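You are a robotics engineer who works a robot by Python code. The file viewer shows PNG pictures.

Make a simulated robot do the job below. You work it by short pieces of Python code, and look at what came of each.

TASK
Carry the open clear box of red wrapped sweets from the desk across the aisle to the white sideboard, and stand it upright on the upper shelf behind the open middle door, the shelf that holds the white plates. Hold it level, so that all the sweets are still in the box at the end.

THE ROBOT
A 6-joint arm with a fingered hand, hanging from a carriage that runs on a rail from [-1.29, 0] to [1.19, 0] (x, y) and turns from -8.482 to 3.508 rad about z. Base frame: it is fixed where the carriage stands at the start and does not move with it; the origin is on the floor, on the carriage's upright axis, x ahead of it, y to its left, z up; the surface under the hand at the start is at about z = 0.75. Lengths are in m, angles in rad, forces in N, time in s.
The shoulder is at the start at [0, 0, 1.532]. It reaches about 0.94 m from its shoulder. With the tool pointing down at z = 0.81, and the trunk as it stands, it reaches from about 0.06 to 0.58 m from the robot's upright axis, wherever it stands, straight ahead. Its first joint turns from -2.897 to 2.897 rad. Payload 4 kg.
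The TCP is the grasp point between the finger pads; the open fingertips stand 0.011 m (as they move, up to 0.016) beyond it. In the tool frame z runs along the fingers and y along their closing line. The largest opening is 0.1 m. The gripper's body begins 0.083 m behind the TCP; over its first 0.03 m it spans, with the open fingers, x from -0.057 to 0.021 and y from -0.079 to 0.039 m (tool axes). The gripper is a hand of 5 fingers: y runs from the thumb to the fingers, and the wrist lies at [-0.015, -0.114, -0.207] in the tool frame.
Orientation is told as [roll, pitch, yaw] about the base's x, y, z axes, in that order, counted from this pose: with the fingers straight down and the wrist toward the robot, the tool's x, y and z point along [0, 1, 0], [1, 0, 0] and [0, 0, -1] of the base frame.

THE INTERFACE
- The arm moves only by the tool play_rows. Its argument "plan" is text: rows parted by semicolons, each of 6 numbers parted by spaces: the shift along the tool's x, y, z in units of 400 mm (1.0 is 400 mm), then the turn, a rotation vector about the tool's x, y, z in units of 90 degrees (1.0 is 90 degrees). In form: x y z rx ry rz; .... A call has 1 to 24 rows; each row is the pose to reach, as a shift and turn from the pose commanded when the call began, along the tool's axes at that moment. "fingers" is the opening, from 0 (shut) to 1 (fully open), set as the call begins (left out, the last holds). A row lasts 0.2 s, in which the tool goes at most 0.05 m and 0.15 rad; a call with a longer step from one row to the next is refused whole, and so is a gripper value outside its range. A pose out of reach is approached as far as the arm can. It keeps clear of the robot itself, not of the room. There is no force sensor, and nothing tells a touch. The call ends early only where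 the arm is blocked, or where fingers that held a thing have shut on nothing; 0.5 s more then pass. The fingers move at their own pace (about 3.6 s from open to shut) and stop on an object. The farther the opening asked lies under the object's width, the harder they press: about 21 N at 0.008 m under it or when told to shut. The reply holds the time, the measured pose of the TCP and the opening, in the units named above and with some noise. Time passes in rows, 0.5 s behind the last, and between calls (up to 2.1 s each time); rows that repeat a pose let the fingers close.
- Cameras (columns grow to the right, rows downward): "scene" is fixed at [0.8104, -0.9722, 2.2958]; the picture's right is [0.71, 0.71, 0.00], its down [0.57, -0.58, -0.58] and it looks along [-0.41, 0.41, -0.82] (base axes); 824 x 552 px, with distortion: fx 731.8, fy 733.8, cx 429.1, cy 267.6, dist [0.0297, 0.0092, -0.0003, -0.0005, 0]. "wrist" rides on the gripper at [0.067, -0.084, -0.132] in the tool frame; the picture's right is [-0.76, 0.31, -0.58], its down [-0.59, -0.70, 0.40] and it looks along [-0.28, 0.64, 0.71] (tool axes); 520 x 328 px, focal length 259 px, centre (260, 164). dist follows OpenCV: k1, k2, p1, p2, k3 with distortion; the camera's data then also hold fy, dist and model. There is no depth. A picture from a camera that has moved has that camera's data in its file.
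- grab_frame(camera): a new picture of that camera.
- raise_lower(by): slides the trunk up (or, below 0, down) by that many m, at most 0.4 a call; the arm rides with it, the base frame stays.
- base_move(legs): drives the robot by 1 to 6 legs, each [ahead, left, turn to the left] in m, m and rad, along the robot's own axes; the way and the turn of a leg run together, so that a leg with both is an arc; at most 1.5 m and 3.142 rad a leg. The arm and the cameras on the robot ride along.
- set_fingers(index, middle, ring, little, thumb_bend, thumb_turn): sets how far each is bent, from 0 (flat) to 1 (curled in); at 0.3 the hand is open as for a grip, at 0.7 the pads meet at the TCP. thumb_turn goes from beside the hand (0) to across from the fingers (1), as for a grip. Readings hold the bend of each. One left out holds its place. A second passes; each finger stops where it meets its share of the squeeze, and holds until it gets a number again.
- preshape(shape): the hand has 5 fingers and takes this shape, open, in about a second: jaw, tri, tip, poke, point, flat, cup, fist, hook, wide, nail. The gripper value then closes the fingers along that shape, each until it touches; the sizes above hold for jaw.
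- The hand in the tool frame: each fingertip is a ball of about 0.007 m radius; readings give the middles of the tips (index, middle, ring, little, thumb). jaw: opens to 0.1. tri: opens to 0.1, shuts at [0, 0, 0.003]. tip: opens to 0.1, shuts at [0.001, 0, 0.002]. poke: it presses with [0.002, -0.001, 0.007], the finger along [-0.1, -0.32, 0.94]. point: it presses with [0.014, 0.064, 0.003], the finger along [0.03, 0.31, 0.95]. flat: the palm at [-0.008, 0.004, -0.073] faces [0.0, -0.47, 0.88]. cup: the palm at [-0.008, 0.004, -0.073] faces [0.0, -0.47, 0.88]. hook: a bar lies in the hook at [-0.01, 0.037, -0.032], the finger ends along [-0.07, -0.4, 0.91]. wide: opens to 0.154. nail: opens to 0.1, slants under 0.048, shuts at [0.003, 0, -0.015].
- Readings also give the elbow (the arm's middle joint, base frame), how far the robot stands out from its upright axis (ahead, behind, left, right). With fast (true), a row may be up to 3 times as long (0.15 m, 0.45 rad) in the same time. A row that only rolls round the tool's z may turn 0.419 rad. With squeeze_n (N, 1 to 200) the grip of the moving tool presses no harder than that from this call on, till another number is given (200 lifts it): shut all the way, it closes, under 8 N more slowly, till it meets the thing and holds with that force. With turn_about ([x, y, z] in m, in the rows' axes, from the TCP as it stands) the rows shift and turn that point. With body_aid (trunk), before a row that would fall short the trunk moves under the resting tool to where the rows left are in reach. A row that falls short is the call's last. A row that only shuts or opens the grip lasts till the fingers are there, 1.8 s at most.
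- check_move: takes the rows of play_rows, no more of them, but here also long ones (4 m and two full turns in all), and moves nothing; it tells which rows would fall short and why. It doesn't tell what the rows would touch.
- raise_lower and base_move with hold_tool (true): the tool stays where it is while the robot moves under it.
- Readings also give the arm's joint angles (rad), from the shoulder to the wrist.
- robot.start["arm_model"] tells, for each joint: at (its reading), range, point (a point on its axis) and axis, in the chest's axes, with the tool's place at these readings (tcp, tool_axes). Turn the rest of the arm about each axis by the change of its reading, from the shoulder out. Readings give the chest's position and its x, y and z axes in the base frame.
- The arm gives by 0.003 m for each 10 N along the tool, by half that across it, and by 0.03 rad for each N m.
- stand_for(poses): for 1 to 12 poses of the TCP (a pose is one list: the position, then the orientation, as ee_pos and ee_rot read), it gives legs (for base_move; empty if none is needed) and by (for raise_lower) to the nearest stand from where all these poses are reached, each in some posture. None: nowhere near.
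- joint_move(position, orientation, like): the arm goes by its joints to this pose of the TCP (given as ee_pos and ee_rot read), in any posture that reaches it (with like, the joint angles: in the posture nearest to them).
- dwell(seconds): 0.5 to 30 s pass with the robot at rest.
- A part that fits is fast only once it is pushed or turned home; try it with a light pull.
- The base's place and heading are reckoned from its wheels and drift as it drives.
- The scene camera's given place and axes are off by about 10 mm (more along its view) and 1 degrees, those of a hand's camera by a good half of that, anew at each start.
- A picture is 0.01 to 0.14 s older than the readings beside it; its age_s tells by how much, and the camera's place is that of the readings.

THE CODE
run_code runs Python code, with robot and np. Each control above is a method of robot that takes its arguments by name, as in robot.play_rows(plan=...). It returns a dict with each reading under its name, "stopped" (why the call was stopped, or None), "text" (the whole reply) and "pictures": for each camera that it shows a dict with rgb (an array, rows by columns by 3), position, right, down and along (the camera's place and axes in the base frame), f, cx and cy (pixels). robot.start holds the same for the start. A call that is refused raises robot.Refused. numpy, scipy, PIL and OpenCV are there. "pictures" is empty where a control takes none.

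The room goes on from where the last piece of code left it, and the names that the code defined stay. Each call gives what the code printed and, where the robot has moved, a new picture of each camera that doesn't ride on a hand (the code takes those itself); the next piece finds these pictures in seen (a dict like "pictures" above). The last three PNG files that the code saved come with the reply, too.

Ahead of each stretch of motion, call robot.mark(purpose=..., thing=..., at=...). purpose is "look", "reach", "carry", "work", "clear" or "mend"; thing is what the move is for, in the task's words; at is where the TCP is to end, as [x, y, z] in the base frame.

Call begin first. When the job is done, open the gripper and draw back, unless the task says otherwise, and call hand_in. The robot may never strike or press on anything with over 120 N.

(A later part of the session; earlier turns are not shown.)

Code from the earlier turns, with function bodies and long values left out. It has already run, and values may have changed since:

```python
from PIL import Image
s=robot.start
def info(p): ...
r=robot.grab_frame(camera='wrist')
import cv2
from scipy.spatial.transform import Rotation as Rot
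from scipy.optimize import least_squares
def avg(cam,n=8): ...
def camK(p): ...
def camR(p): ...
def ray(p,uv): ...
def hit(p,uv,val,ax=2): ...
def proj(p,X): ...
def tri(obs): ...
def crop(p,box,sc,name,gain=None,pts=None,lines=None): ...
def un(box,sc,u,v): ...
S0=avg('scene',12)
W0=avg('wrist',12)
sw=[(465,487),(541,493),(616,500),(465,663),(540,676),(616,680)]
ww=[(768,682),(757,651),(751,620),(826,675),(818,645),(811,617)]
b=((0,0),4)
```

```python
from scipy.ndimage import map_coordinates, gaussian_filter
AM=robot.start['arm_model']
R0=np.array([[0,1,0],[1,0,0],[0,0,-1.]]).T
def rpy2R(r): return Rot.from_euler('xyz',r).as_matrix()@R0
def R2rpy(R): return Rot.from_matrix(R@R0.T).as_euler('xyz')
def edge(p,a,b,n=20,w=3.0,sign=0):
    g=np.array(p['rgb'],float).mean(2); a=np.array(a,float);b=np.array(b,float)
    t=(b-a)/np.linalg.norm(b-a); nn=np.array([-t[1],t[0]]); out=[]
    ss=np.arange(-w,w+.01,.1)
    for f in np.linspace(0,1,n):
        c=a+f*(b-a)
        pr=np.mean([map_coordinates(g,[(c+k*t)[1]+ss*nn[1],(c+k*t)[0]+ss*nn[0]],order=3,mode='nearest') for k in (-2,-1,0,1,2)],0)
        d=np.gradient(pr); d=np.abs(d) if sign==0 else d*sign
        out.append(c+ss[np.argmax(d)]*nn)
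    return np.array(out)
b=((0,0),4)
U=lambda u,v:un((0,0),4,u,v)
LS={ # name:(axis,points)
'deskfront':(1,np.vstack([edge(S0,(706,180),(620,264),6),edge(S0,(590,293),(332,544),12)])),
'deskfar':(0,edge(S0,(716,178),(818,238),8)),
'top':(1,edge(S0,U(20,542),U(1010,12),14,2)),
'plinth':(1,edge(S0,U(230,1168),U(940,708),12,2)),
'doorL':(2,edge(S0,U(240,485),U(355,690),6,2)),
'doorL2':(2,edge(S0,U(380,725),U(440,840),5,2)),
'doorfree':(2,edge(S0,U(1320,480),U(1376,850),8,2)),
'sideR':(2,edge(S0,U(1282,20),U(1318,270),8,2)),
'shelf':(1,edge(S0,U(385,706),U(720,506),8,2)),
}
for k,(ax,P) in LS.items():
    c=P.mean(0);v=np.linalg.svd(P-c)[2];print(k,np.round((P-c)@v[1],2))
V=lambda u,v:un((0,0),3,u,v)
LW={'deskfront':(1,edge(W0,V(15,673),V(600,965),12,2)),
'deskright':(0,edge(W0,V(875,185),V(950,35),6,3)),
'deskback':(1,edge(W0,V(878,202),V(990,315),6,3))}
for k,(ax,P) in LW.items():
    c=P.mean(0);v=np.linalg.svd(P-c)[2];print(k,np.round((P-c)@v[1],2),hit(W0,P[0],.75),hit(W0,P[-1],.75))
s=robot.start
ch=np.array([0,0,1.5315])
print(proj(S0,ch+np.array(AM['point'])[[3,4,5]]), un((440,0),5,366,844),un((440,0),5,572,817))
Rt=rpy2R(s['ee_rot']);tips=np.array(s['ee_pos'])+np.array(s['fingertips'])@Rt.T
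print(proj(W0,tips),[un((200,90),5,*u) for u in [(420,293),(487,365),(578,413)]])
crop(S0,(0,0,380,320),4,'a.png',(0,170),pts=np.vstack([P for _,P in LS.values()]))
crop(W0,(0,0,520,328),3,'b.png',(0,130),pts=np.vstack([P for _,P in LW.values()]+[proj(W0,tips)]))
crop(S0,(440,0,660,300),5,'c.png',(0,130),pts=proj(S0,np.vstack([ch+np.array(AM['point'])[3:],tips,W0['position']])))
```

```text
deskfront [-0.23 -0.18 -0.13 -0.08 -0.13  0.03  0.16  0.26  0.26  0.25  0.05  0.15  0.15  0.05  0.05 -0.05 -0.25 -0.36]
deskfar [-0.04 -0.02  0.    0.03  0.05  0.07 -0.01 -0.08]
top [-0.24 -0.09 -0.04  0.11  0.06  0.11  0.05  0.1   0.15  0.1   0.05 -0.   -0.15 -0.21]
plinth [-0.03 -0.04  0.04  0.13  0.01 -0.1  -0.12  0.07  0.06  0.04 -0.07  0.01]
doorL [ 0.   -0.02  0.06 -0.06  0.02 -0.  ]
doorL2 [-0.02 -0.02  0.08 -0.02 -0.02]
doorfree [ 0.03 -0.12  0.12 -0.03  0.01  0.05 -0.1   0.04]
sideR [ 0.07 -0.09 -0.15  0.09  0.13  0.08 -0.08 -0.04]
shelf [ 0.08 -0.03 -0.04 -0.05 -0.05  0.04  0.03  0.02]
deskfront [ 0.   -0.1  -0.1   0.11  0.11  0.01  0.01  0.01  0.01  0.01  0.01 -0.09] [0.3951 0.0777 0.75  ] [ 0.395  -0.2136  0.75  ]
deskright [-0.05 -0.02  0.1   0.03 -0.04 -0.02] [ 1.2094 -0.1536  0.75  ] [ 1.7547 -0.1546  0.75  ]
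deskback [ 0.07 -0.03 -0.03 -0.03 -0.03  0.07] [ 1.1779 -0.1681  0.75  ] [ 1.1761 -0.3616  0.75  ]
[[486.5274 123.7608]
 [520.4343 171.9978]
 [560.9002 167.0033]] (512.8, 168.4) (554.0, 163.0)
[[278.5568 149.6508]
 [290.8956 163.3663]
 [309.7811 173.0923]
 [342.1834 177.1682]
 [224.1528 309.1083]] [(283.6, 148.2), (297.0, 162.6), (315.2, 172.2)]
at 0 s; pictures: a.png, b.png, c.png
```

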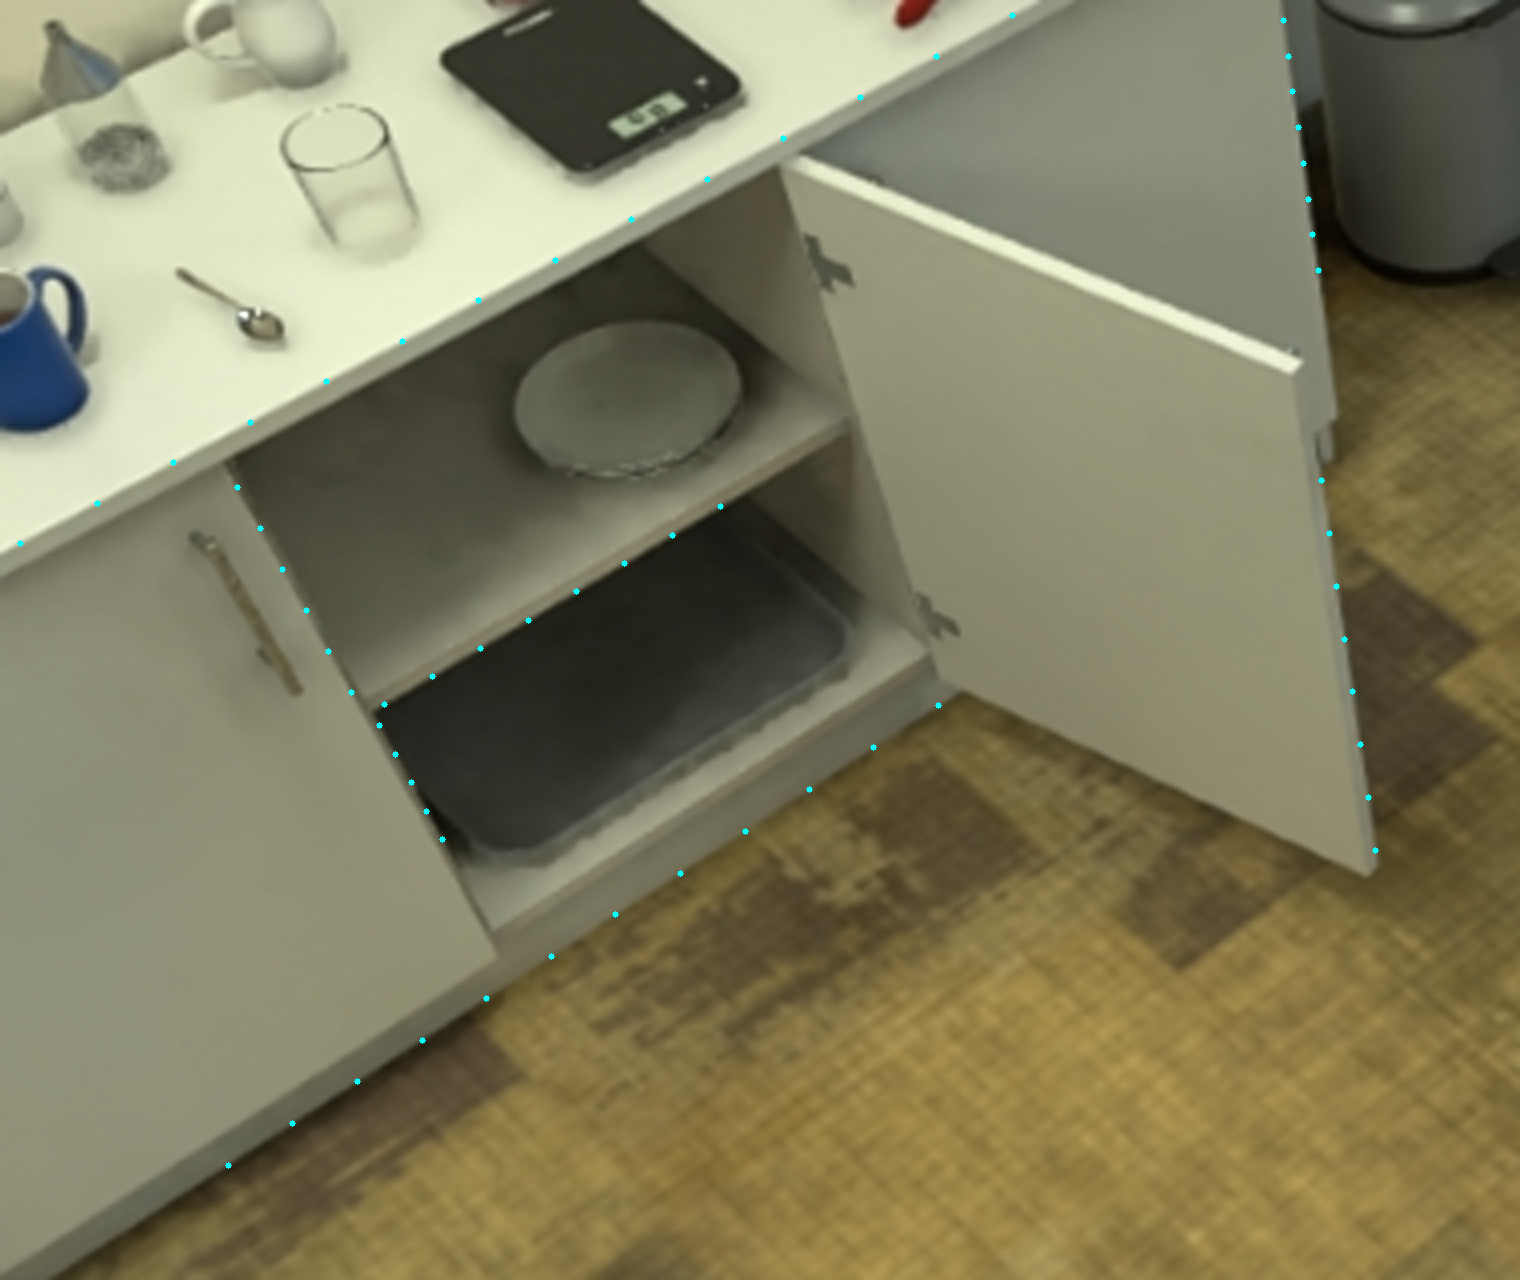

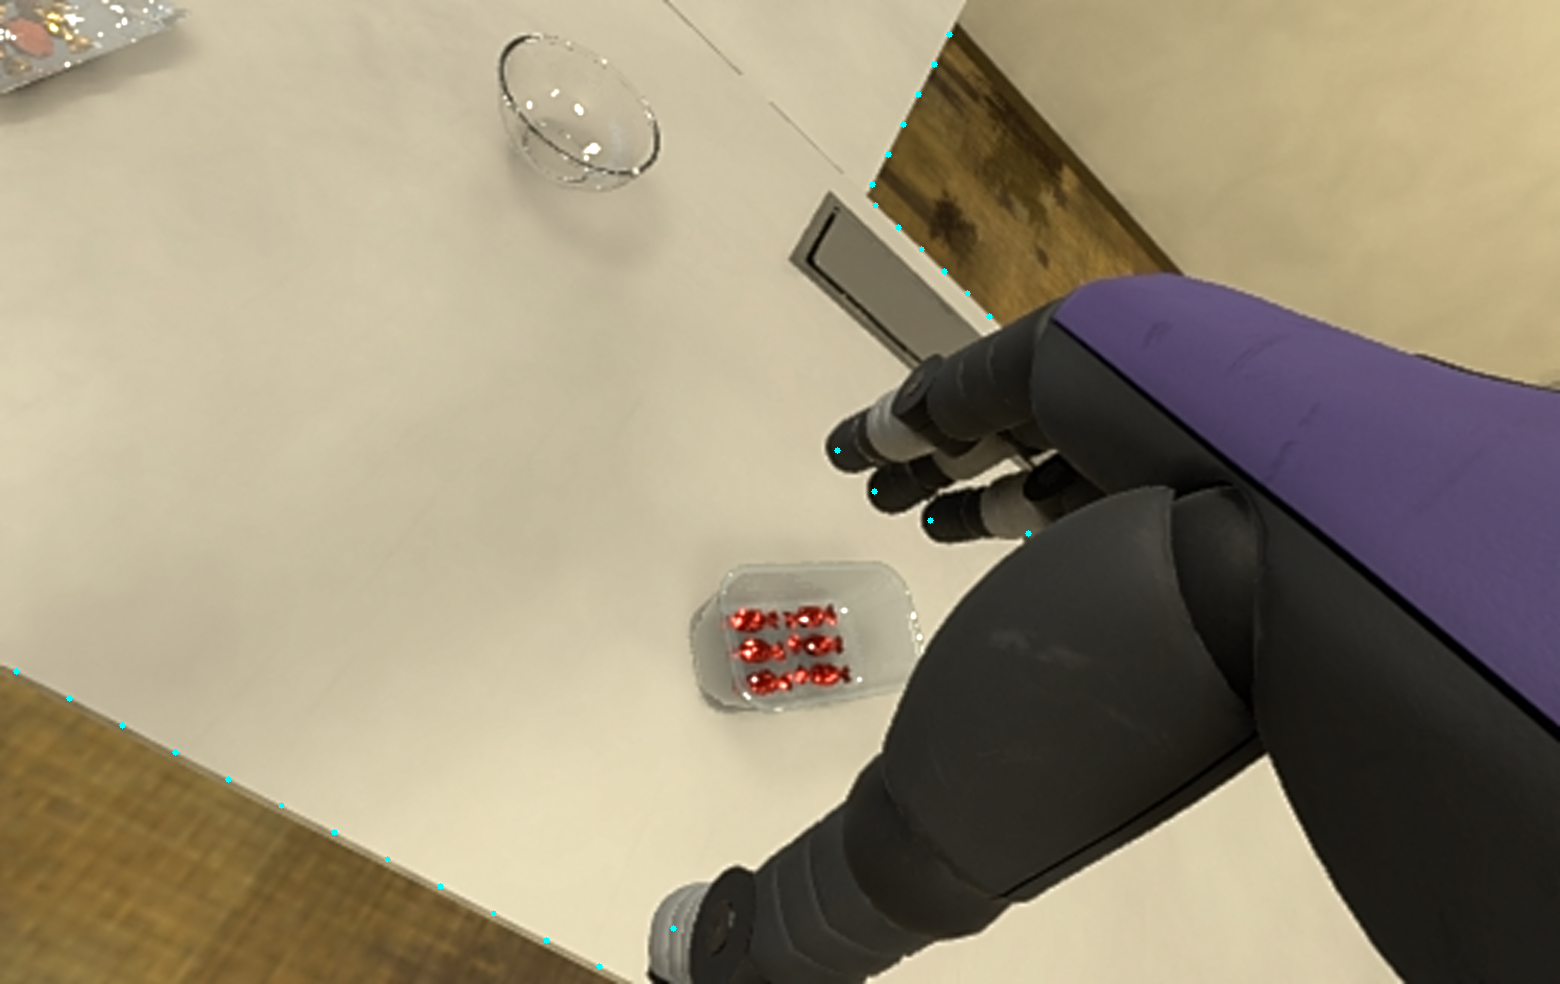

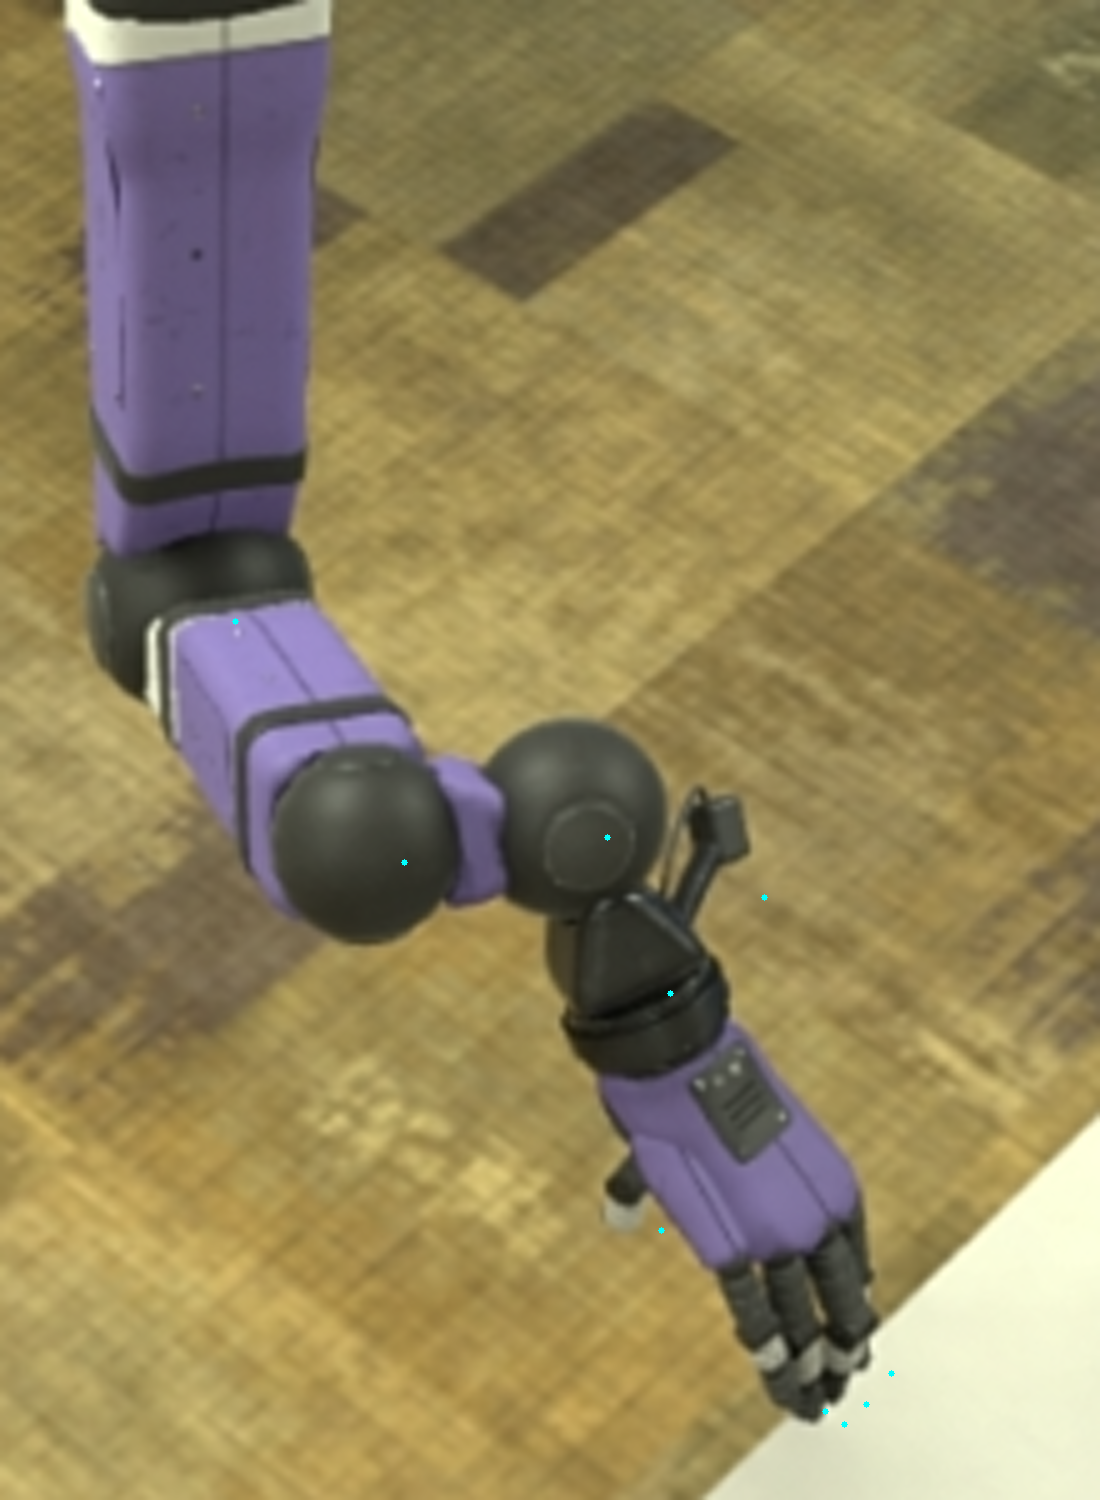

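```python
def adj(p,d):
    R=camR(p); q=dict(p); q['position']=np.array(p['position'])+R@d[:3]
    R2=R@Rot.from_rotvec(d[3:6]).as_matrix(); q['right'],q['down'],q['along']=R2.T; return q
def lineres(p,ax,P):
    D=np.array([ray(p,u)[1] for u in P]); D2=np.delete(D,ax,1)
    n=np.linalg.svd(D2)[2][1]; n=n*np.sign(n[np.argmax(abs(n))]); return D2@n*p['f']
common=[(un((520,350),8,*a),V(*b_)) for a,b_ in zip(sw,ww)]
hatch=(un((680,160),4,327,1335),V(790,259)); bag=(un((680,160),4,203,513),V(31,38))
def res(x,show=False):
    S=adj(S0,x[:6]);W=adj(W0,x[6:12]);zd=x[12];r=[]
    r+=list(x[:3]/[.007,.007,.012])+list(x[3:6]/.012)+list(x[6:9]/.004)+list(x[9:12]/.008)+[(zd-.75)/.005]
    for k,(ax,P) in LS.items(): r+=list(lineres(S,ax,P)/.15)
    for k,(ax,P) in LW.items(): r+=list(lineres(W,ax,P)/.15)
    e=(proj(S,ch+np.array(AM['point'])[[4,5]])-[(512.8,168.4),(554,163)]).ravel(); r+=list(e/.8)
    e2=(proj(S,tips[[4]])-un((440,0),5,623,1212)).ravel(); r+=list(e2/1.)
    e3=(proj(W,tips[:3])-[(283.6,148.2),(297,162.6),(315.2,172.2)]).ravel(); r+=list(e3/3.)
    if show: print(e,e2,e3)
    for i,(a,b_) in enumerate(common+[hatch,bag]):
        X,_=tri([(S,a),(W,b_)]); r+=list((proj(S,X)[0]-a)/.7)+list((proj(W,X)[0]-b_)/.7)
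        if i==6: r.append((X[2]-zd-.001)/.003)
        if i<6: r.append((X[2]-zd-.011)/.008)
        if show: print(X,proj(S,X)[0]-a)
    xs=np.mean([hit(S,u,zd)[0] for u in LS['deskfront'][1]]); xw=np.mean([hit(W,u,zd)[0] for u in LW['deskfront'][1]])
    r.append((xs-xw)/.003)
    if show: print('desk x',xs,xw)
    return np.array(r)
o=least_squares(res,np.r_[np.zeros(12),.75],x_scale=.01,diff_step=None); cal=o.x; print(cal,o.cost); res(cal,True)
print(np.sqrt(np.diag(np.linalg.inv(o.jac.T@o.jac))))
S=adj(S0,cal[:6]);W=adj(W0,cal[6:12])
print('plinth',[hit(S,u,0) for u in LS['plinth'][1][[0,-1]]], hit(S,U(1333,460),0))
for x in (-1.17,-1.19,-1.21):
    print(x)
    for n,u in dict(top_edge=(250,423),top_under=(230,460),topR=(780,165),shelfL=(365,700),shelfL_under=(372,711),shelfR=(848,418),botL=(487,928),botR=(925,648),doorLbot=(497,957),doorhinge_top=(795,160),doorhinge_bot=(945,680),Rdoorbot=(1337,415)).items():
        print('  ',n,hit(S,U(*u),x,0))
```

```text
[ 0.0067  0.005  -0.0038 -0.0014  0.0047  0.0026 -0.0033  0.0001  0.0028 -0.0082 -0.0013 -0.0059  0.751 ] 11.557681711980623
[ 0.165   0.0305 -0.7418  0.3765] [ 0.5194 -0.0749] [-0.0832 -0.8504 -1.2445 -1.2527 -0.4185 -0.8804]
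[ 0.5745 -0.2407  0.7628] [0.0654 0.0047]
[ 0.5904 -0.226   0.7605] [0.0575 0.002 ]
[ 0.6069 -0.213   0.7613] [ 0.1564 -0.0005]
[ 0.6061 -0.2821  0.7618] [-0.1675 -0.0131]
[ 0.6233 -0.2694  0.7602] [0.0686 0.0029]
[ 0.6389 -0.256   0.761 ] [0.0262 0.0002]
[ 0.9621 -0.1126  0.7532] [ 0.1745 -0.0709]
[0.6414 0.292  0.762 ] [ 0.0341 -0.0379]
desk x 0.3920078482846232 0.39132950235524816
[0.002  0.0021 0.0088 0.0012 0.0008 0.0006 0.0015 0.0015 0.002  0.0031 0.0031 0.002  0.0031]
plinth [array([-1.2297, -0.86  ,  0.    ]), array([-1.23  , -0.0502,  0.    ])] [-1.2154  0.4849  0.    ]
-1.17
   top_edge [-1.17   -0.5401  0.74  ]
   top_under [-1.17   -0.566   0.7194]
   topR [-1.17   -0.065   0.7194]
   shelfL [-1.17   -0.5651  0.4513]
   shelfL_under [-1.17   -0.5645  0.4372]
   shelfR [-1.17   -0.076   0.4497]
   botL [-1.17   -0.5685  0.1455]
   botR [-1.17   -0.0722  0.147 ]
   doorLbot [-1.17   -0.5732  0.106 ]
   doorhinge_top [-1.17   -0.0508  0.7167]
   doorhinge_bot [-1.17   -0.0619  0.0929]
   Rdoorbot [-1.17    0.466   0.1072]
-1.19
   top_edge [-1.19   -0.5357  0.7243]
   top_under [-1.19   -0.5619  0.7036]
   topR [-1.19   -0.0559  0.7035]
   shelfL [-1.19   -0.561   0.4327]
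   shelfL_under [-1.19   -0.5604  0.4185]
   shelfR [-1.19   -0.067   0.4312]
   botL [-1.19   -0.5644  0.1239]
   botR [-1.19   -0.0631  0.1254]
   doorLbot [-1.19   -0.5692  0.084 ]
   doorhinge_top [-1.19   -0.0415  0.7008]
   doorhinge_bot [-1.19   -0.0528  0.0708]
   Rdoorbot [-1.19    0.4804  0.0852]
-1.21
   top_edge [-1.21   -0.5314  0.7087]
   top_under [-1.21   -0.5578  0.6877]
   topR [-1.21   -0.0468  0.6877]
   shelfL [-1.21   -0.5569  0.4142]
   shelfL_under [-1.21   -0.5563  0.3998]
   shelfR [-1.21   -0.058   0.4126]
   botL [-1.21   -0.5604  0.1022]
   botR [-1.21   -0.0541  0.1038]
   doorLbot [-1.21   -0.5652  0.062 ]
   doorhinge_top [-1.21   -0.0323  0.6849]
   doorhinge_bot [-1.21   -0.0436  0.0487]
   Rdoorbot [-1.21    0.4949  0.0632]
at 0 s; pictures: none, as the robot has not moved
```

```python
rs=[un((555,370),12,*u) for u in [(190,200),(215,145),(260,110),(330,100),(420,110),(520,118),(590,140),(650,185),(690,260),(697,350),(700,500),(702,700),(703,850),(688,912),(640,950),(184,350),(180,500),(178,700)]]
rw=[un((220,175),12,*u) for u in [(240,240),(270,190),(330,158),(500,152),(700,146),(860,143),(930,170),(985,235),(1025,350),(1052,450),(950,670),(800,695),(650,722),(500,748),(430,752),(370,725),(310,670),(280,580),(255,440),(238,320)]]
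def sdf(P,c,yaw,L,Wd,r):
    d=P[:,:2]-c; a=d@[np.cos(yaw),np.sin(yaw)]; b=d@[-np.sin(yaw),np.cos(yaw)]
    q=np.c_[abs(a)-(L/2-r),abs(b)-(Wd/2-r)]
    return np.linalg.norm(np.maximum(q,0),axis=1)+np.minimum(q.max(1),0)-r
def f(x):
    P=np.array([hit(S,u,x[6]) for u in rs]+[hit(W,u,x[6]) for u in rw]); return sdf(P,x[:2],*x[2:6])
o=least_squares(f,[.607,-.248,-.93,.15,.09,.02,.81]);print(o.x,np.round(o.fun*1000,1)); BOX=o.x
fs=[un((555,370),12,*u) for u in [(215,900),(260,955),(330,982),(420,985),(500,995),(560,972)]]
fw=[un((220,175),12,*u) for u in [(215,305),(170,365),(135,420),(138,520),(160,640),(210,680),(260,718),(340,725)]]
P=np.array([hit(S,u,.751) for u in fs]+[hit(W,u,.751) for u in fw]); yaw=BOX[2]
print((P[:,:2]-BOX[:2])@np.array([[np.cos(yaw),np.sin(yaw)],[-np.sin(yaw),np.cos(yaw)]]).T)
print('plates',[hit(S,U(*u),.46) for u in [(514,408),(742,380),(640,321),(620,468)]])
print('door',hit(S,U(1300,362),.71),hit(S,U(800,155),.71),hit(S,U(1372,875),.09))
print('top back',hit(S,U(0,135),.73))
```

```text
[ 0.6065 -0.247  -0.918   0.1672  0.0926  0.0287  0.8084] [-0.2 -0.   0.2 -0.4 -0.4  0.3 -0.6 -0.6 -0.   0.6  0.5  0.1 -0.3  0.1 -1.3  0.2  0.5  0.4  0.3  0.2 -0.3 -0.3  0.2  0.2  0.5  0.4  0.3  0.1 -0.5 -0.6 -0.4
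 -0.3  0.1  0.3  1.4  0.4  0.  -0.9]
[[ 0.0526 -0.0308]
 [ 0.062  -0.0225]
 [ 0.0656 -0.0098]
 [ 0.064   0.0065]
 [ 0.064   0.0209]
 [ 0.0582  0.0318]
 [-0.047   0.0388]
 [-0.0582  0.0289]
 [-0.0668  0.0201]
 [-0.0696  0.0038]
 [-0.0695 -0.0157]
 [-0.0616 -0.023 ]
 [-0.0535 -0.0301]
 [-0.0384 -0.0331]]
plates [array([-1.3809, -0.2857,  0.46  ]), array([-1.2681, -0.1193,  0.46  ]), array([-1.401 , -0.1394,  0.46  ]), array([-1.2482, -0.2622,  0.46  ])]
door [-0.6891  0.0896  0.71  ] [-1.1809 -0.04    0.71  ] [-0.6749  0.0751  0.09  ]
top back [-1.6338 -0.5041  0.73  ]
at 0 s; pictures: none, as the robot has not moved
```

```python
q0=np.array(AM['at']);PT=np.array(AM['point']);AX=np.array(AM['axis']);RG=np.array(AM['range']);IDX=[0,1,3,4,5,6]
TA=np.array(AM['tool_axes']).T
def fk(q,base=(0,0,1.5315)):
    R=Rot.from_euler('z',base[1]).as_matrix();t=np.array([base[0],0,base[2]]);pts=[]
    for i in range(7):
        pts.append(R@PT[i]+t)
        if i==2: continue
        Ri=Rot.from_rotvec(AX[i]/np.linalg.norm(AX[i])*(q[i]-q0[i])).as_matrix()
        t=t+R@(PT[i]-Ri@PT[i]);R=R@Ri
    return R@np.array(AM['tcp'])+t,R@TA,np.array(pts)
def ik(p,R,qi,base=(0,0,1.5315)):
    def f(x):
        q=np.zeros(7);q[IDX]=x;a,B,_=fk(q,base);return np.r_[a-p,.3*Rot.from_matrix(B@R.T).as_rotvec()]
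    o=least_squares(f,np.clip(np.array(qi)[IDX],RG[IDX,0]+1e-4,RG[IDX,1]-1e-4),bounds=(RG[IDX,0],RG[IDX,1]))
    q=np.zeros(7);q[IDX]=o.x;return q,np.linalg.norm(o.fun),np.linalg.det(o.jac)*1e3
def Rg(yaw,tilt): return rpy2R([-tilt,0,yaw])   # wrist leans to the tool's +x side
# finger geometry in tool frame
Wt=dict(W);Wt['position']=Rt.T@(W['position']-np.array(s['ee_pos']))
for k in ['right','down','along']:Wt[k]=Rt.T@W[k]
C=lambda u,v:un((200,90),5,u,v)
for n,u,x in [('idx tip',(420,293),.006),('idx dip',(480,265),.006),('pip disc',(520,190),.015),('pip',(560,235),.006),('mcp',(760,150),.008),('thumb ip disc',(205,1090),.011),('thumb prox',(330,1070),0),('thumb mcp',(560,960),0),('thenar',(780,650),0)]:
    print(n,hit(Wt,C(*u),x,0))
yawG=BOX[2]+np.pi/2
for tl in (35,40,45):
    R=Rg(yawG,np.radians(tl)); print(tl,'wrist off',R@[-.015,-.114,-.207],'cam',R@[.067,-.084,-.132]); print((np.array(s['fingertips'])@Rg(0,np.radians(tl)).T))
TILT=np.radians(40);RGr=Rg(yawG,TILT)
from scipy.spatial.transform import Slerp
p0=np.array(s['ee_pos']);p1=np.array([BOX[0],BOX[1],1.07]);sl=Slerp([0,1],Rot.from_matrix([Rt,RGr]));q=q0
for t in np.linspace(0,1,11):
    q,e,d=ik(p0+(p1-p0)*t,sl(t).as_matrix(),q);print(round(t,1),q,round(e,4),round(d,3))
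for z in (.87,.783): 
    q,e,d=ik(np.r_[BOX[:2],z],RGr,q,(0,0,1.33));print(q,e,d)
for bx in (-.7,-.8,-.9):
  for x in (-1.0,-1.33):
    qq,e,d=ik(np.array([x,-.42,.45]),Rg(-np.pi/2,TILT),q,(bx,-2,1.06));print(bx,x,qq,round(e,4),round(d,3),fk(qq,(bx,-2,1.06))[2][3:6].ravel())
```

```text
idx tip [ 0.006   0.0531 -0.0014]
idx dip [ 0.006   0.0496 -0.016 ]
pip disc [ 0.015   0.0422 -0.0353]
pip [ 0.006   0.0437 -0.0332]
mcp [ 0.008   0.0307 -0.0671]
thumb ip disc [ 0.011  -0.0628 -0.0259]
thumb prox [ 0.     -0.0567 -0.0258]
thumb mcp [ 0.     -0.049  -0.0509]
thenar [ 0.     -0.0263 -0.0685]
35 wrist off [-0.1552  0.0153  0.1782] cam [-0.1461  0.0527  0.0697]
[[ 0.0552  0.0048 -0.0031]
 [ 0.0563 -0.0111  0.0031]
 [ 0.057  -0.0227  0.0165]
 [ 0.0536 -0.0228  0.0423]
 [-0.0591 -0.002  -0.0027]]
40 wrist off [-0.1644  0.0273  0.1682] cam [-0.1494  0.0572  0.0581]
[[ 0.0552  0.0045 -0.0035]
 [ 0.0563 -0.0108  0.0041]
 [ 0.057  -0.0212  0.0184]
 [ 0.0536 -0.019   0.0441]
 [-0.0591 -0.0023 -0.0025]]
45 wrist off [-0.173   0.0386  0.157 ] cam [-0.1522  0.0608  0.046 ]
[[ 0.0552  0.0042 -0.0039]
 [ 0.0563 -0.0104  0.005 ]
 [ 0.057  -0.0195  0.0202]
 [ 0.0536 -0.0151  0.0456]
 [-0.0591 -0.0025 -0.0023]]
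0.0 [ 0.5759  0.1015  0.      2.0004 -1.4661 -1.2364  0.9846] 0.0003 -0.185
0.1 [ 0.5669  0.1094  0.      1.9614 -1.2877 -1.2318  0.7227] 0.0 -0.21
0.2 [ 0.5539  0.1204  0.      1.9206 -1.1172 -1.2167  0.4723] 0.0 -0.245
0.3 [ 0.5416  0.1384  0.      1.8756 -0.9744 -1.1922  0.2493] 0.0 -0.291
0.4 [ 0.5325  0.1629  0.      1.8254 -0.8625 -1.1595  0.0543] 0.0 -0.348
0.5 [ 0.5277  0.1926  0.      1.7701 -0.7785 -1.1202 -0.117 ] 0.0 -0.415
0.6 [ 0.5271  0.2265  0.      1.7093 -0.7176 -1.0753 -0.2698] 0.0 -0.49
0.7 [ 0.53    0.2637  0.      1.643  -0.6745 -1.0257 -0.409 ] 0.0 -0.572
0.8 [ 0.5357  0.3042  0.      1.5707 -0.6451 -0.972  -0.5387] 0.0 -0.658
0.9 [ 0.5435  0.348   0.      1.4915 -0.6258 -0.9146 -0.6623] 0.0 -0.744
1.0 [ 0.5529  0.3956  0.      1.4042 -0.6142 -0.8535 -0.7824] 0.0 -0.825
[ 0.5534  0.3965  0.      1.4077 -0.6177 -0.8571 -0.7784] 5.077439767215645e-10 -0.8223775942912783
[ 0.5329  0.3858  0.      1.1486 -0.4671 -0.6262 -0.9693] 1.4617668212785639e-08 -0.9138223901330497
-0.7 -1.0 [ 0.0535 -0.0124  0.      1.482   0.2084 -0.5597 -0.9222] 0.0 -0.756 [-0.7153 -0.0291  0.6884 -0.8289 -0.2459  0.6259 -0.8785 -0.3058  0.6182]
-0.7 -1.33 [ 0.6244  0.8262  0.      0.2133 -0.2527 -0.1383 -1.1304] 0.0385 -0.0 [-0.9594 -0.1475  0.8361 -1.1301 -0.2446  0.6773 -1.1771 -0.2938  0.6389]
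-0.8 -1.0 [-0.3069 -0.0959  0.      1.567   0.5461 -0.5743 -0.8833] 0.0 -0.662 [-0.8002 -0.0018  0.687  -0.8301 -0.2447  0.6249 -0.8785 -0.3058  0.6182]
-0.8 -1.33 [ 0.5317  0.4976  0.      0.7685 -0.2147 -0.362  -1.0295] 0.0 -0.729 [-0.9722 -0.1203  0.7518 -1.1583 -0.2504  0.6411 -1.2085 -0.3058  0.6182]
-0.9 -1.0 [-0.7034 -0.0778  0.      1.542   0.9176 -0.5964 -0.8417] 0.0 -0.627 [-0.8977 -0.0082  0.6871 -0.8315 -0.2435  0.6233 -0.8785 -0.3058  0.6182]
-0.9 -1.33 [ 0.3768  0.2164  0.      1.2    -0.0902 -0.5049 -0.9661] 0.0 -0.882 [-0.984  -0.0805  0.7056 -1.1579 -0.2474  0.6302 -1.2085 -0.3058  0.6182]
at 0 s; pictures: none, as the robot has not moved
```

```python
last=robot.start
def pose(r=None):
    r=r or last; return np.array(r['ee_pos']),rpy2R(r['ee_rot'])
def rows(ps,Rs=None):
    p,R=pose();out=[]
    for i,x in enumerate(ps):
        w=np.zeros(3) if Rs is None else Rot.from_matrix(R.T@Rs[i]).as_rotvec()/(np.pi/2)
        out.append(' '.join('%.5f'%v for v in np.r_[R.T@(x-p)/.4,w]))
    return '; '.join(out)
def ease(n): t=np.arange(1,n+1)/n; return t*t*(3-2*t)
def line(p1,R1=None,n=8):
    p,R=pose();e=ease(n);ps=[p+(np.array(p1)-p)*t for t in e]
    Rs=None if R1 is None else Slerp([0,1],Rot.from_matrix([R,R1]))(e).as_matrix()
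    return rows(ps,Rs)
def do(r,full=False):
    global last; last=r
    print({k:r.get(k) for k in ['stopped','t','ee_pos','ee_rot','grip_width','bend','joint angles','robot x, y, heading','chest position']})
    if full: print(r['text'])
    return r
TILT=np.radians(42);RGr=Rg(yawG,TILT)
ey=np.array([np.cos(yawG),np.sin(yawG),0]);ex=np.array([-np.sin(yawG),np.cos(yawG),0])
G=np.r_[BOX[:2],BOX[6]-.015]-.010*ex+.013*ey;print(G)
pl=line([G[0],G[1],1.058],RGr,11)
c=robot.check_move(plan=pl);print(c['text'])
```

```text
[ 0.6229 -0.247   0.7934]
every row is in reach
fingertips at the last pose, as now bent (base frame): [[0.663, -0.21, 1.054], [0.674, -0.221, 1.062], [0.68, -0.229, 1.077], [0.675, -0.229, 1.102], [0.577, -0.284, 1.056]]
at 0 s; pictures: scene
```

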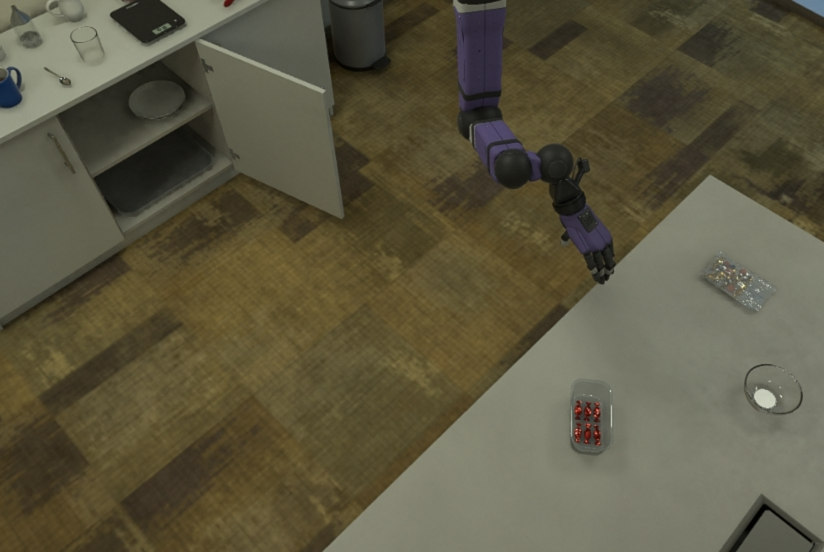

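```python
TH='open clear box of red wrapped sweets'
robot.mark(purpose='reach',thing=TH,at=G.tolist())
do(robot.play_rows(plan=pl,squeeze_n=10))
if not last['stopped']:
    do(robot.set_fingers(thumb_bend=0.16));print(last['fingertips'])
    Wa=avg('wrist',4)
    do(robot.raise_lower(by=-0.2),True)
W1=adj(avg('wrist',8),cal[6:12]);S1=adj(avg('scene',6),cal[:6])
def rim(c,yaw,z,L=None,Wd=None,r=None):
    L=L or BOX[3];Wd=Wd or BOX[4];r=r or BOX[5];P=[]
    for k,(a,b) in enumerate([(1,1),(-1,1),(-1,-1),(1,-1)]):
        for t in np.linspace(0,np.pi/2,7)+k*np.pi/2: P.append([a*(L/2-r)+r*np.cos(t),b*(Wd/2-r)+r*np.sin(t)])
    P=np.array(P+P[:1])@np.array([[np.cos(yaw),np.sin(yaw)],[-np.sin(yaw),np.cos(yaw)]])+c[:2]
    return np.c_[P,np.full(len(P),z)]
RIM=rim(BOX,BOX[2],BOX[6]);FOOT=rim(BOX,BOX[2],.751,.135,.072,.022)
crop(W1,(0,0,520,328),3,'a.png',(0,140),lines=[proj(W1,RIM),proj(W1,FOOT)])
crop(S1,(440,200,700,480),4,'b.png',(0,170))
```

```text
{'stopped': None, 't': 2.8, 'ee_pos': [0.6214, -0.2479, 1.0568], 'ee_rot': [-0.737, -0.006, 0.657], 'grip_width': 0.0998, 'bend': [0.3, 0.3, 0.3, 0.3, 0.3, 0.98], 'joint angles': [0.522, 0.407, 0.0, 1.326, -0.517, -0.771, -0.883], 'robot x, y, heading': [0.0008, -0.0008, 0.002], 'chest position': [0.0006, -0.002, 1.5308]}
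{'stopped': None, 't': 3.6, 'ee_pos': [0.6213, -0.2477, 1.0568], 'ee_rot': [-0.737, -0.006, 0.657], 'grip_width': 0.1026, 'bend': [0.3, 0.3, 0.3, 0.3, 0.15, 0.98], 'joint angles': [0.522, 0.407, 0.0, 1.326, -0.517, -0.773, -0.881], 'robot x, y, heading': [0.0008, -0.0008, 0.002], 'chest position': [0.0007, -0.002, 1.5308]}
[[0.0057, 0.0552, -0.0002], [-0.0109, 0.0563, 0.0038], [-0.0281, 0.057, -0.0005], [-0.0429, 0.0536, -0.0216], [-0.0006, -0.0624, 0.0009]]
{'stopped': None, 't': 6.6, 'ee_pos': [0.6222, -0.2482, 0.8573], 'ee_rot': [-0.737, -0.006, 0.657], 'grip_width': 0.1029, 'bend': [0.3, 0.3, 0.3, 0.3, 0.14, 0.98], 'joint angles': [0.522, 0.407, 0.0, 1.326, -0.517, -0.773, -0.881], 'robot x, y, heading': [0.0008, -0.0008, 0.002], 'chest position': [0.0008, -0.0012, 1.3318]}
t: 6.6
ee_pos: [0.6222, -0.2482, 0.8573]
ee_rot: [-0.737, -0.006, 0.657]
grip_width: 0.1029
shape: fingers
bend: [0.3, 0.3, 0.3, 0.3, 0.14, 0.98]
fingertips: [[0.0057, 0.0552, -0.0002], [-0.0109, 0.0563, 0.0038], [-0.0281, 0.057, -0.0005], [-0.0429, 0.0536, -0.0216], [-0.0006, -0.0624, 0.0009]]
joint angles: [0.522, 0.407, 0.0, 1.326, -0.517, -0.773, -0.881]
elbow: [0.156, -0.0886, 1.0062]
trunk travel left (down, up): [-0.284, 0.316]
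robot x, y, heading: [0.0008, -0.0008, 0.002]
stands out: [0.692, 0.097, 0.097, 0.3]
chest position: [0.0008, -0.0012, 1.3318]
chest axes: [[1.0, 0.0, 0.0], [0.0, 1.0, 0.0], [0.0, 0.0, 1.0]]
at 7 s; pictures: scene, a.png, b.png
```

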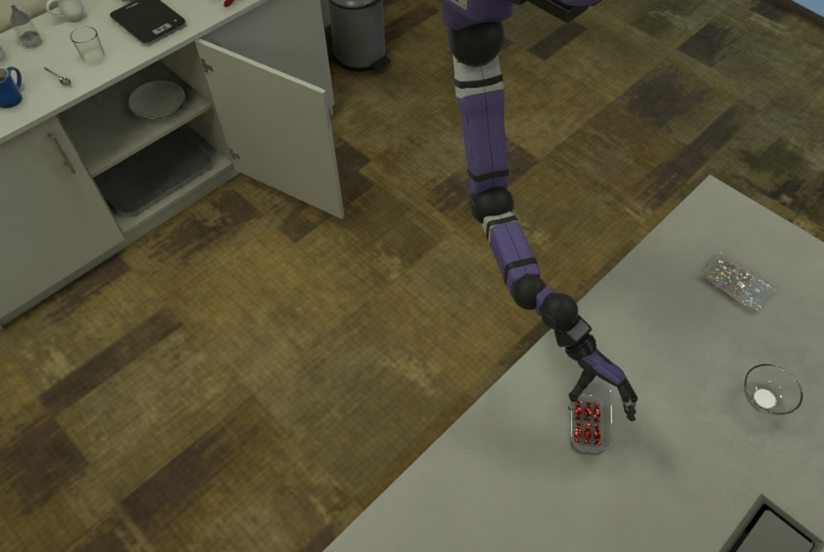

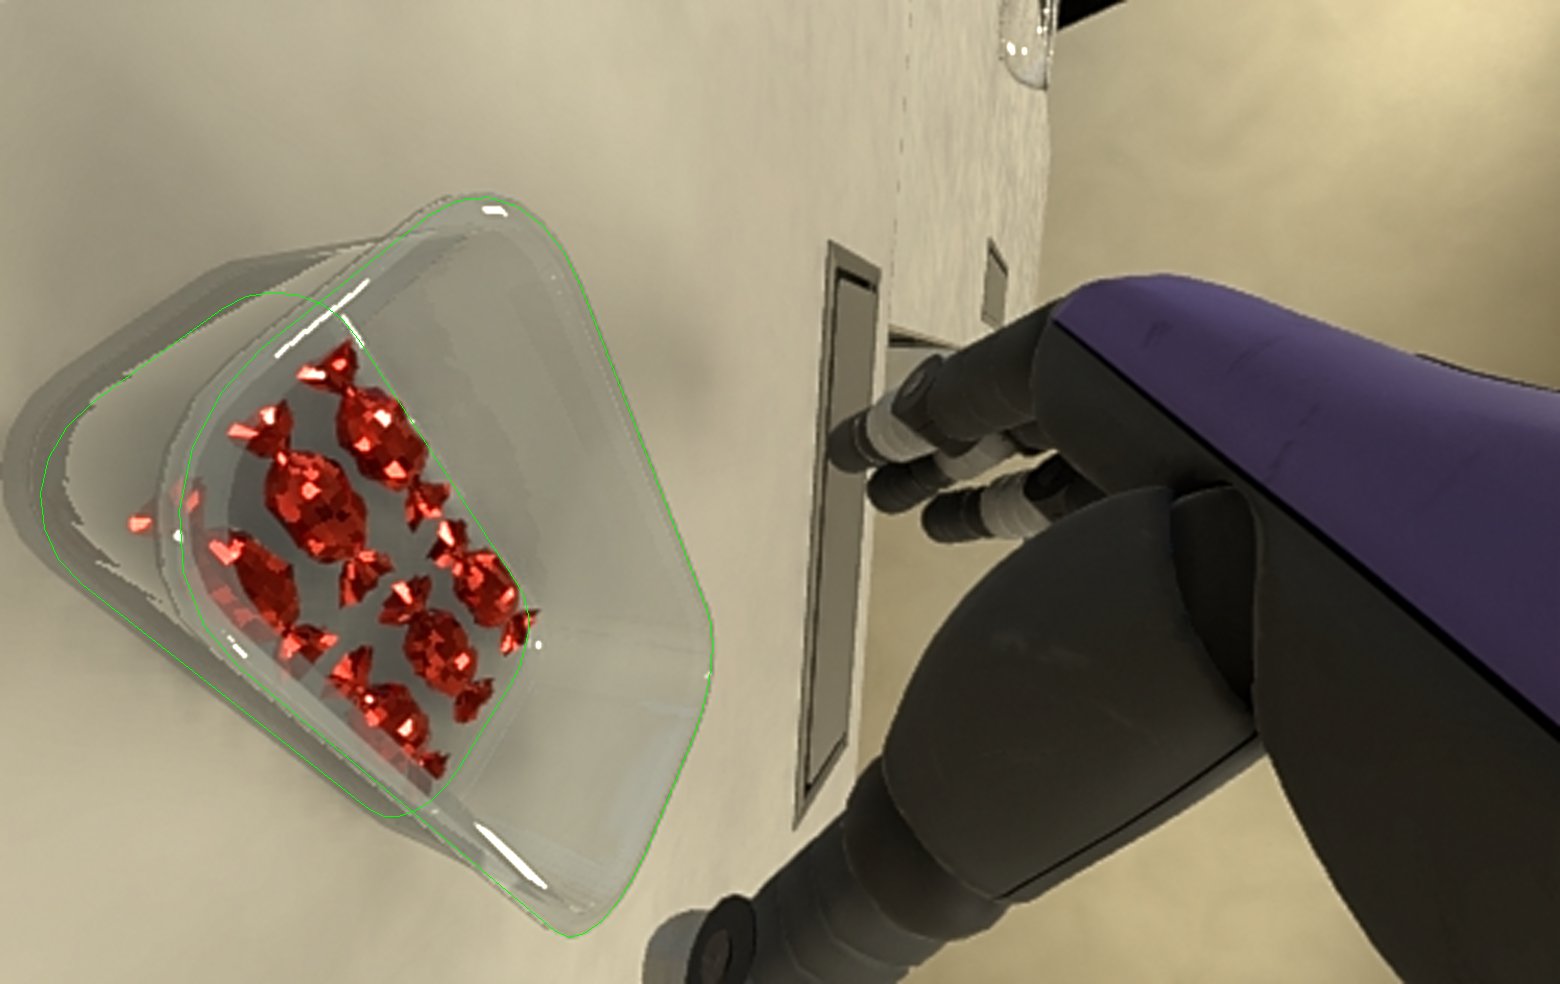

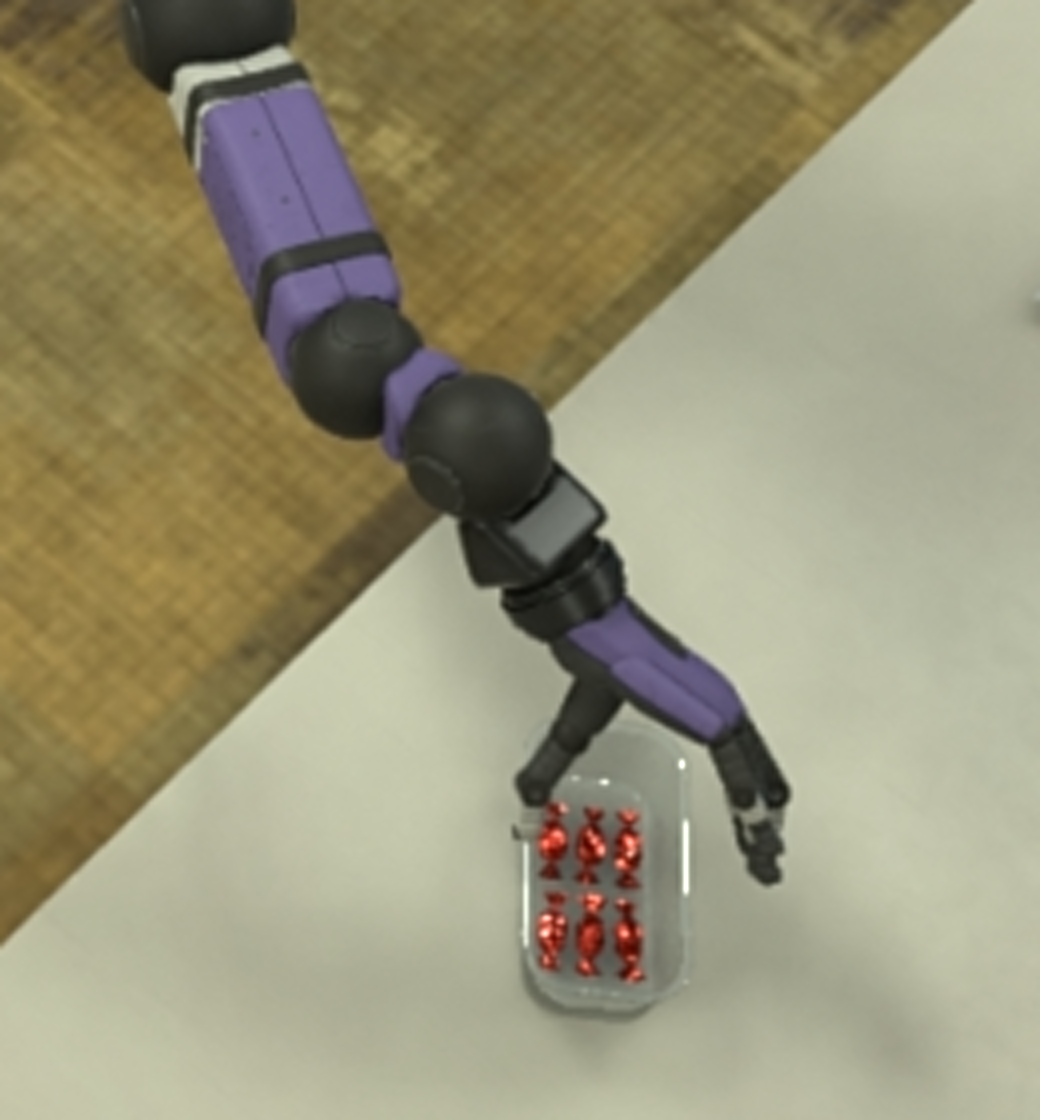

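```python
do(robot.set_fingers(thumb_bend=0.0,index=.25,middle=.25));print(last['fingertips'])
W2=adj(avg('wrist',6),cal[6:12]);S2=adj(avg('scene',8),cal[:6])
p,R=pose();tp=p+np.array(last['fingertips'])@R.T
print('tips in box axes',np.c_[(tp-np.r_[BOX[:2],0])@ex,(tp-np.r_[BOX[:2],0])@ey,tp[:,2]-BOX[6]])
crop(W2,(0,0,520,328),3,'a.png',(0,140),lines=[proj(W2,RIM)],pts=proj(W2,tp))
crop(S2,(550,330,660,460),9,'b.png',(0,170),pts=proj(S2,tp))
for u in [(600,320),(660,480),(700,580),(300,720),(400,810),(500,890),(680,760),(640,860),(240,350),(350,265)]:
    X=hit(W1,V(*u),BOX[6])-np.r_[BOX[:2],0];print(u,round(X@ex,4),round(X@ey,4))
```

```text
{'stopped': None, 't': 7.5, 'ee_pos': [0.6222, -0.2482, 0.8574], 'ee_rot': [-0.737, -0.006, 0.657], 'grip_width': 0.1148, 'bend': [0.25, 0.25, 0.3, 0.3, 0.01, 0.99], 'joint angles': [0.522, 0.407, 0.0, 1.328, -0.517, -0.773, -0.88], 'robot x, y, heading': [0.0008, -0.0008, 0.002], 'chest position': [0.0008, -0.0012, 1.3318]}
[[0.0069, 0.0612, -0.0032], [-0.0108, 0.0663, 0.002], [-0.0281, 0.057, -0.0005], [-0.0429, 0.0536, -0.0216], [-0.0013, -0.067, -0.0015]]
tips in box axes [[-0.003   0.0729  0.0471]
 [-0.0195  0.078   0.0551]
 [-0.0307  0.0687  0.0686]
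 [-0.0275  0.0651  0.0941]
 [-0.0107 -0.0553  0.0505]]
(600, 320) 0.0444 0.0484
(660, 480) -0.0033 0.0477
(700, 580) -0.0452 0.0482
(300, 720) 0.0413 -0.0465
(400, 810) 0.0128 -0.0473
(500, 890) -0.0262 -0.0469
(680, 760) -0.0815 0.0089
(640, 860) -0.0827 -0.02
(240, 350) 0.085 -0.0198
(350, 265) 0.0849 0.0006
at 8 s; pictures: scene, a.png, b.png
```

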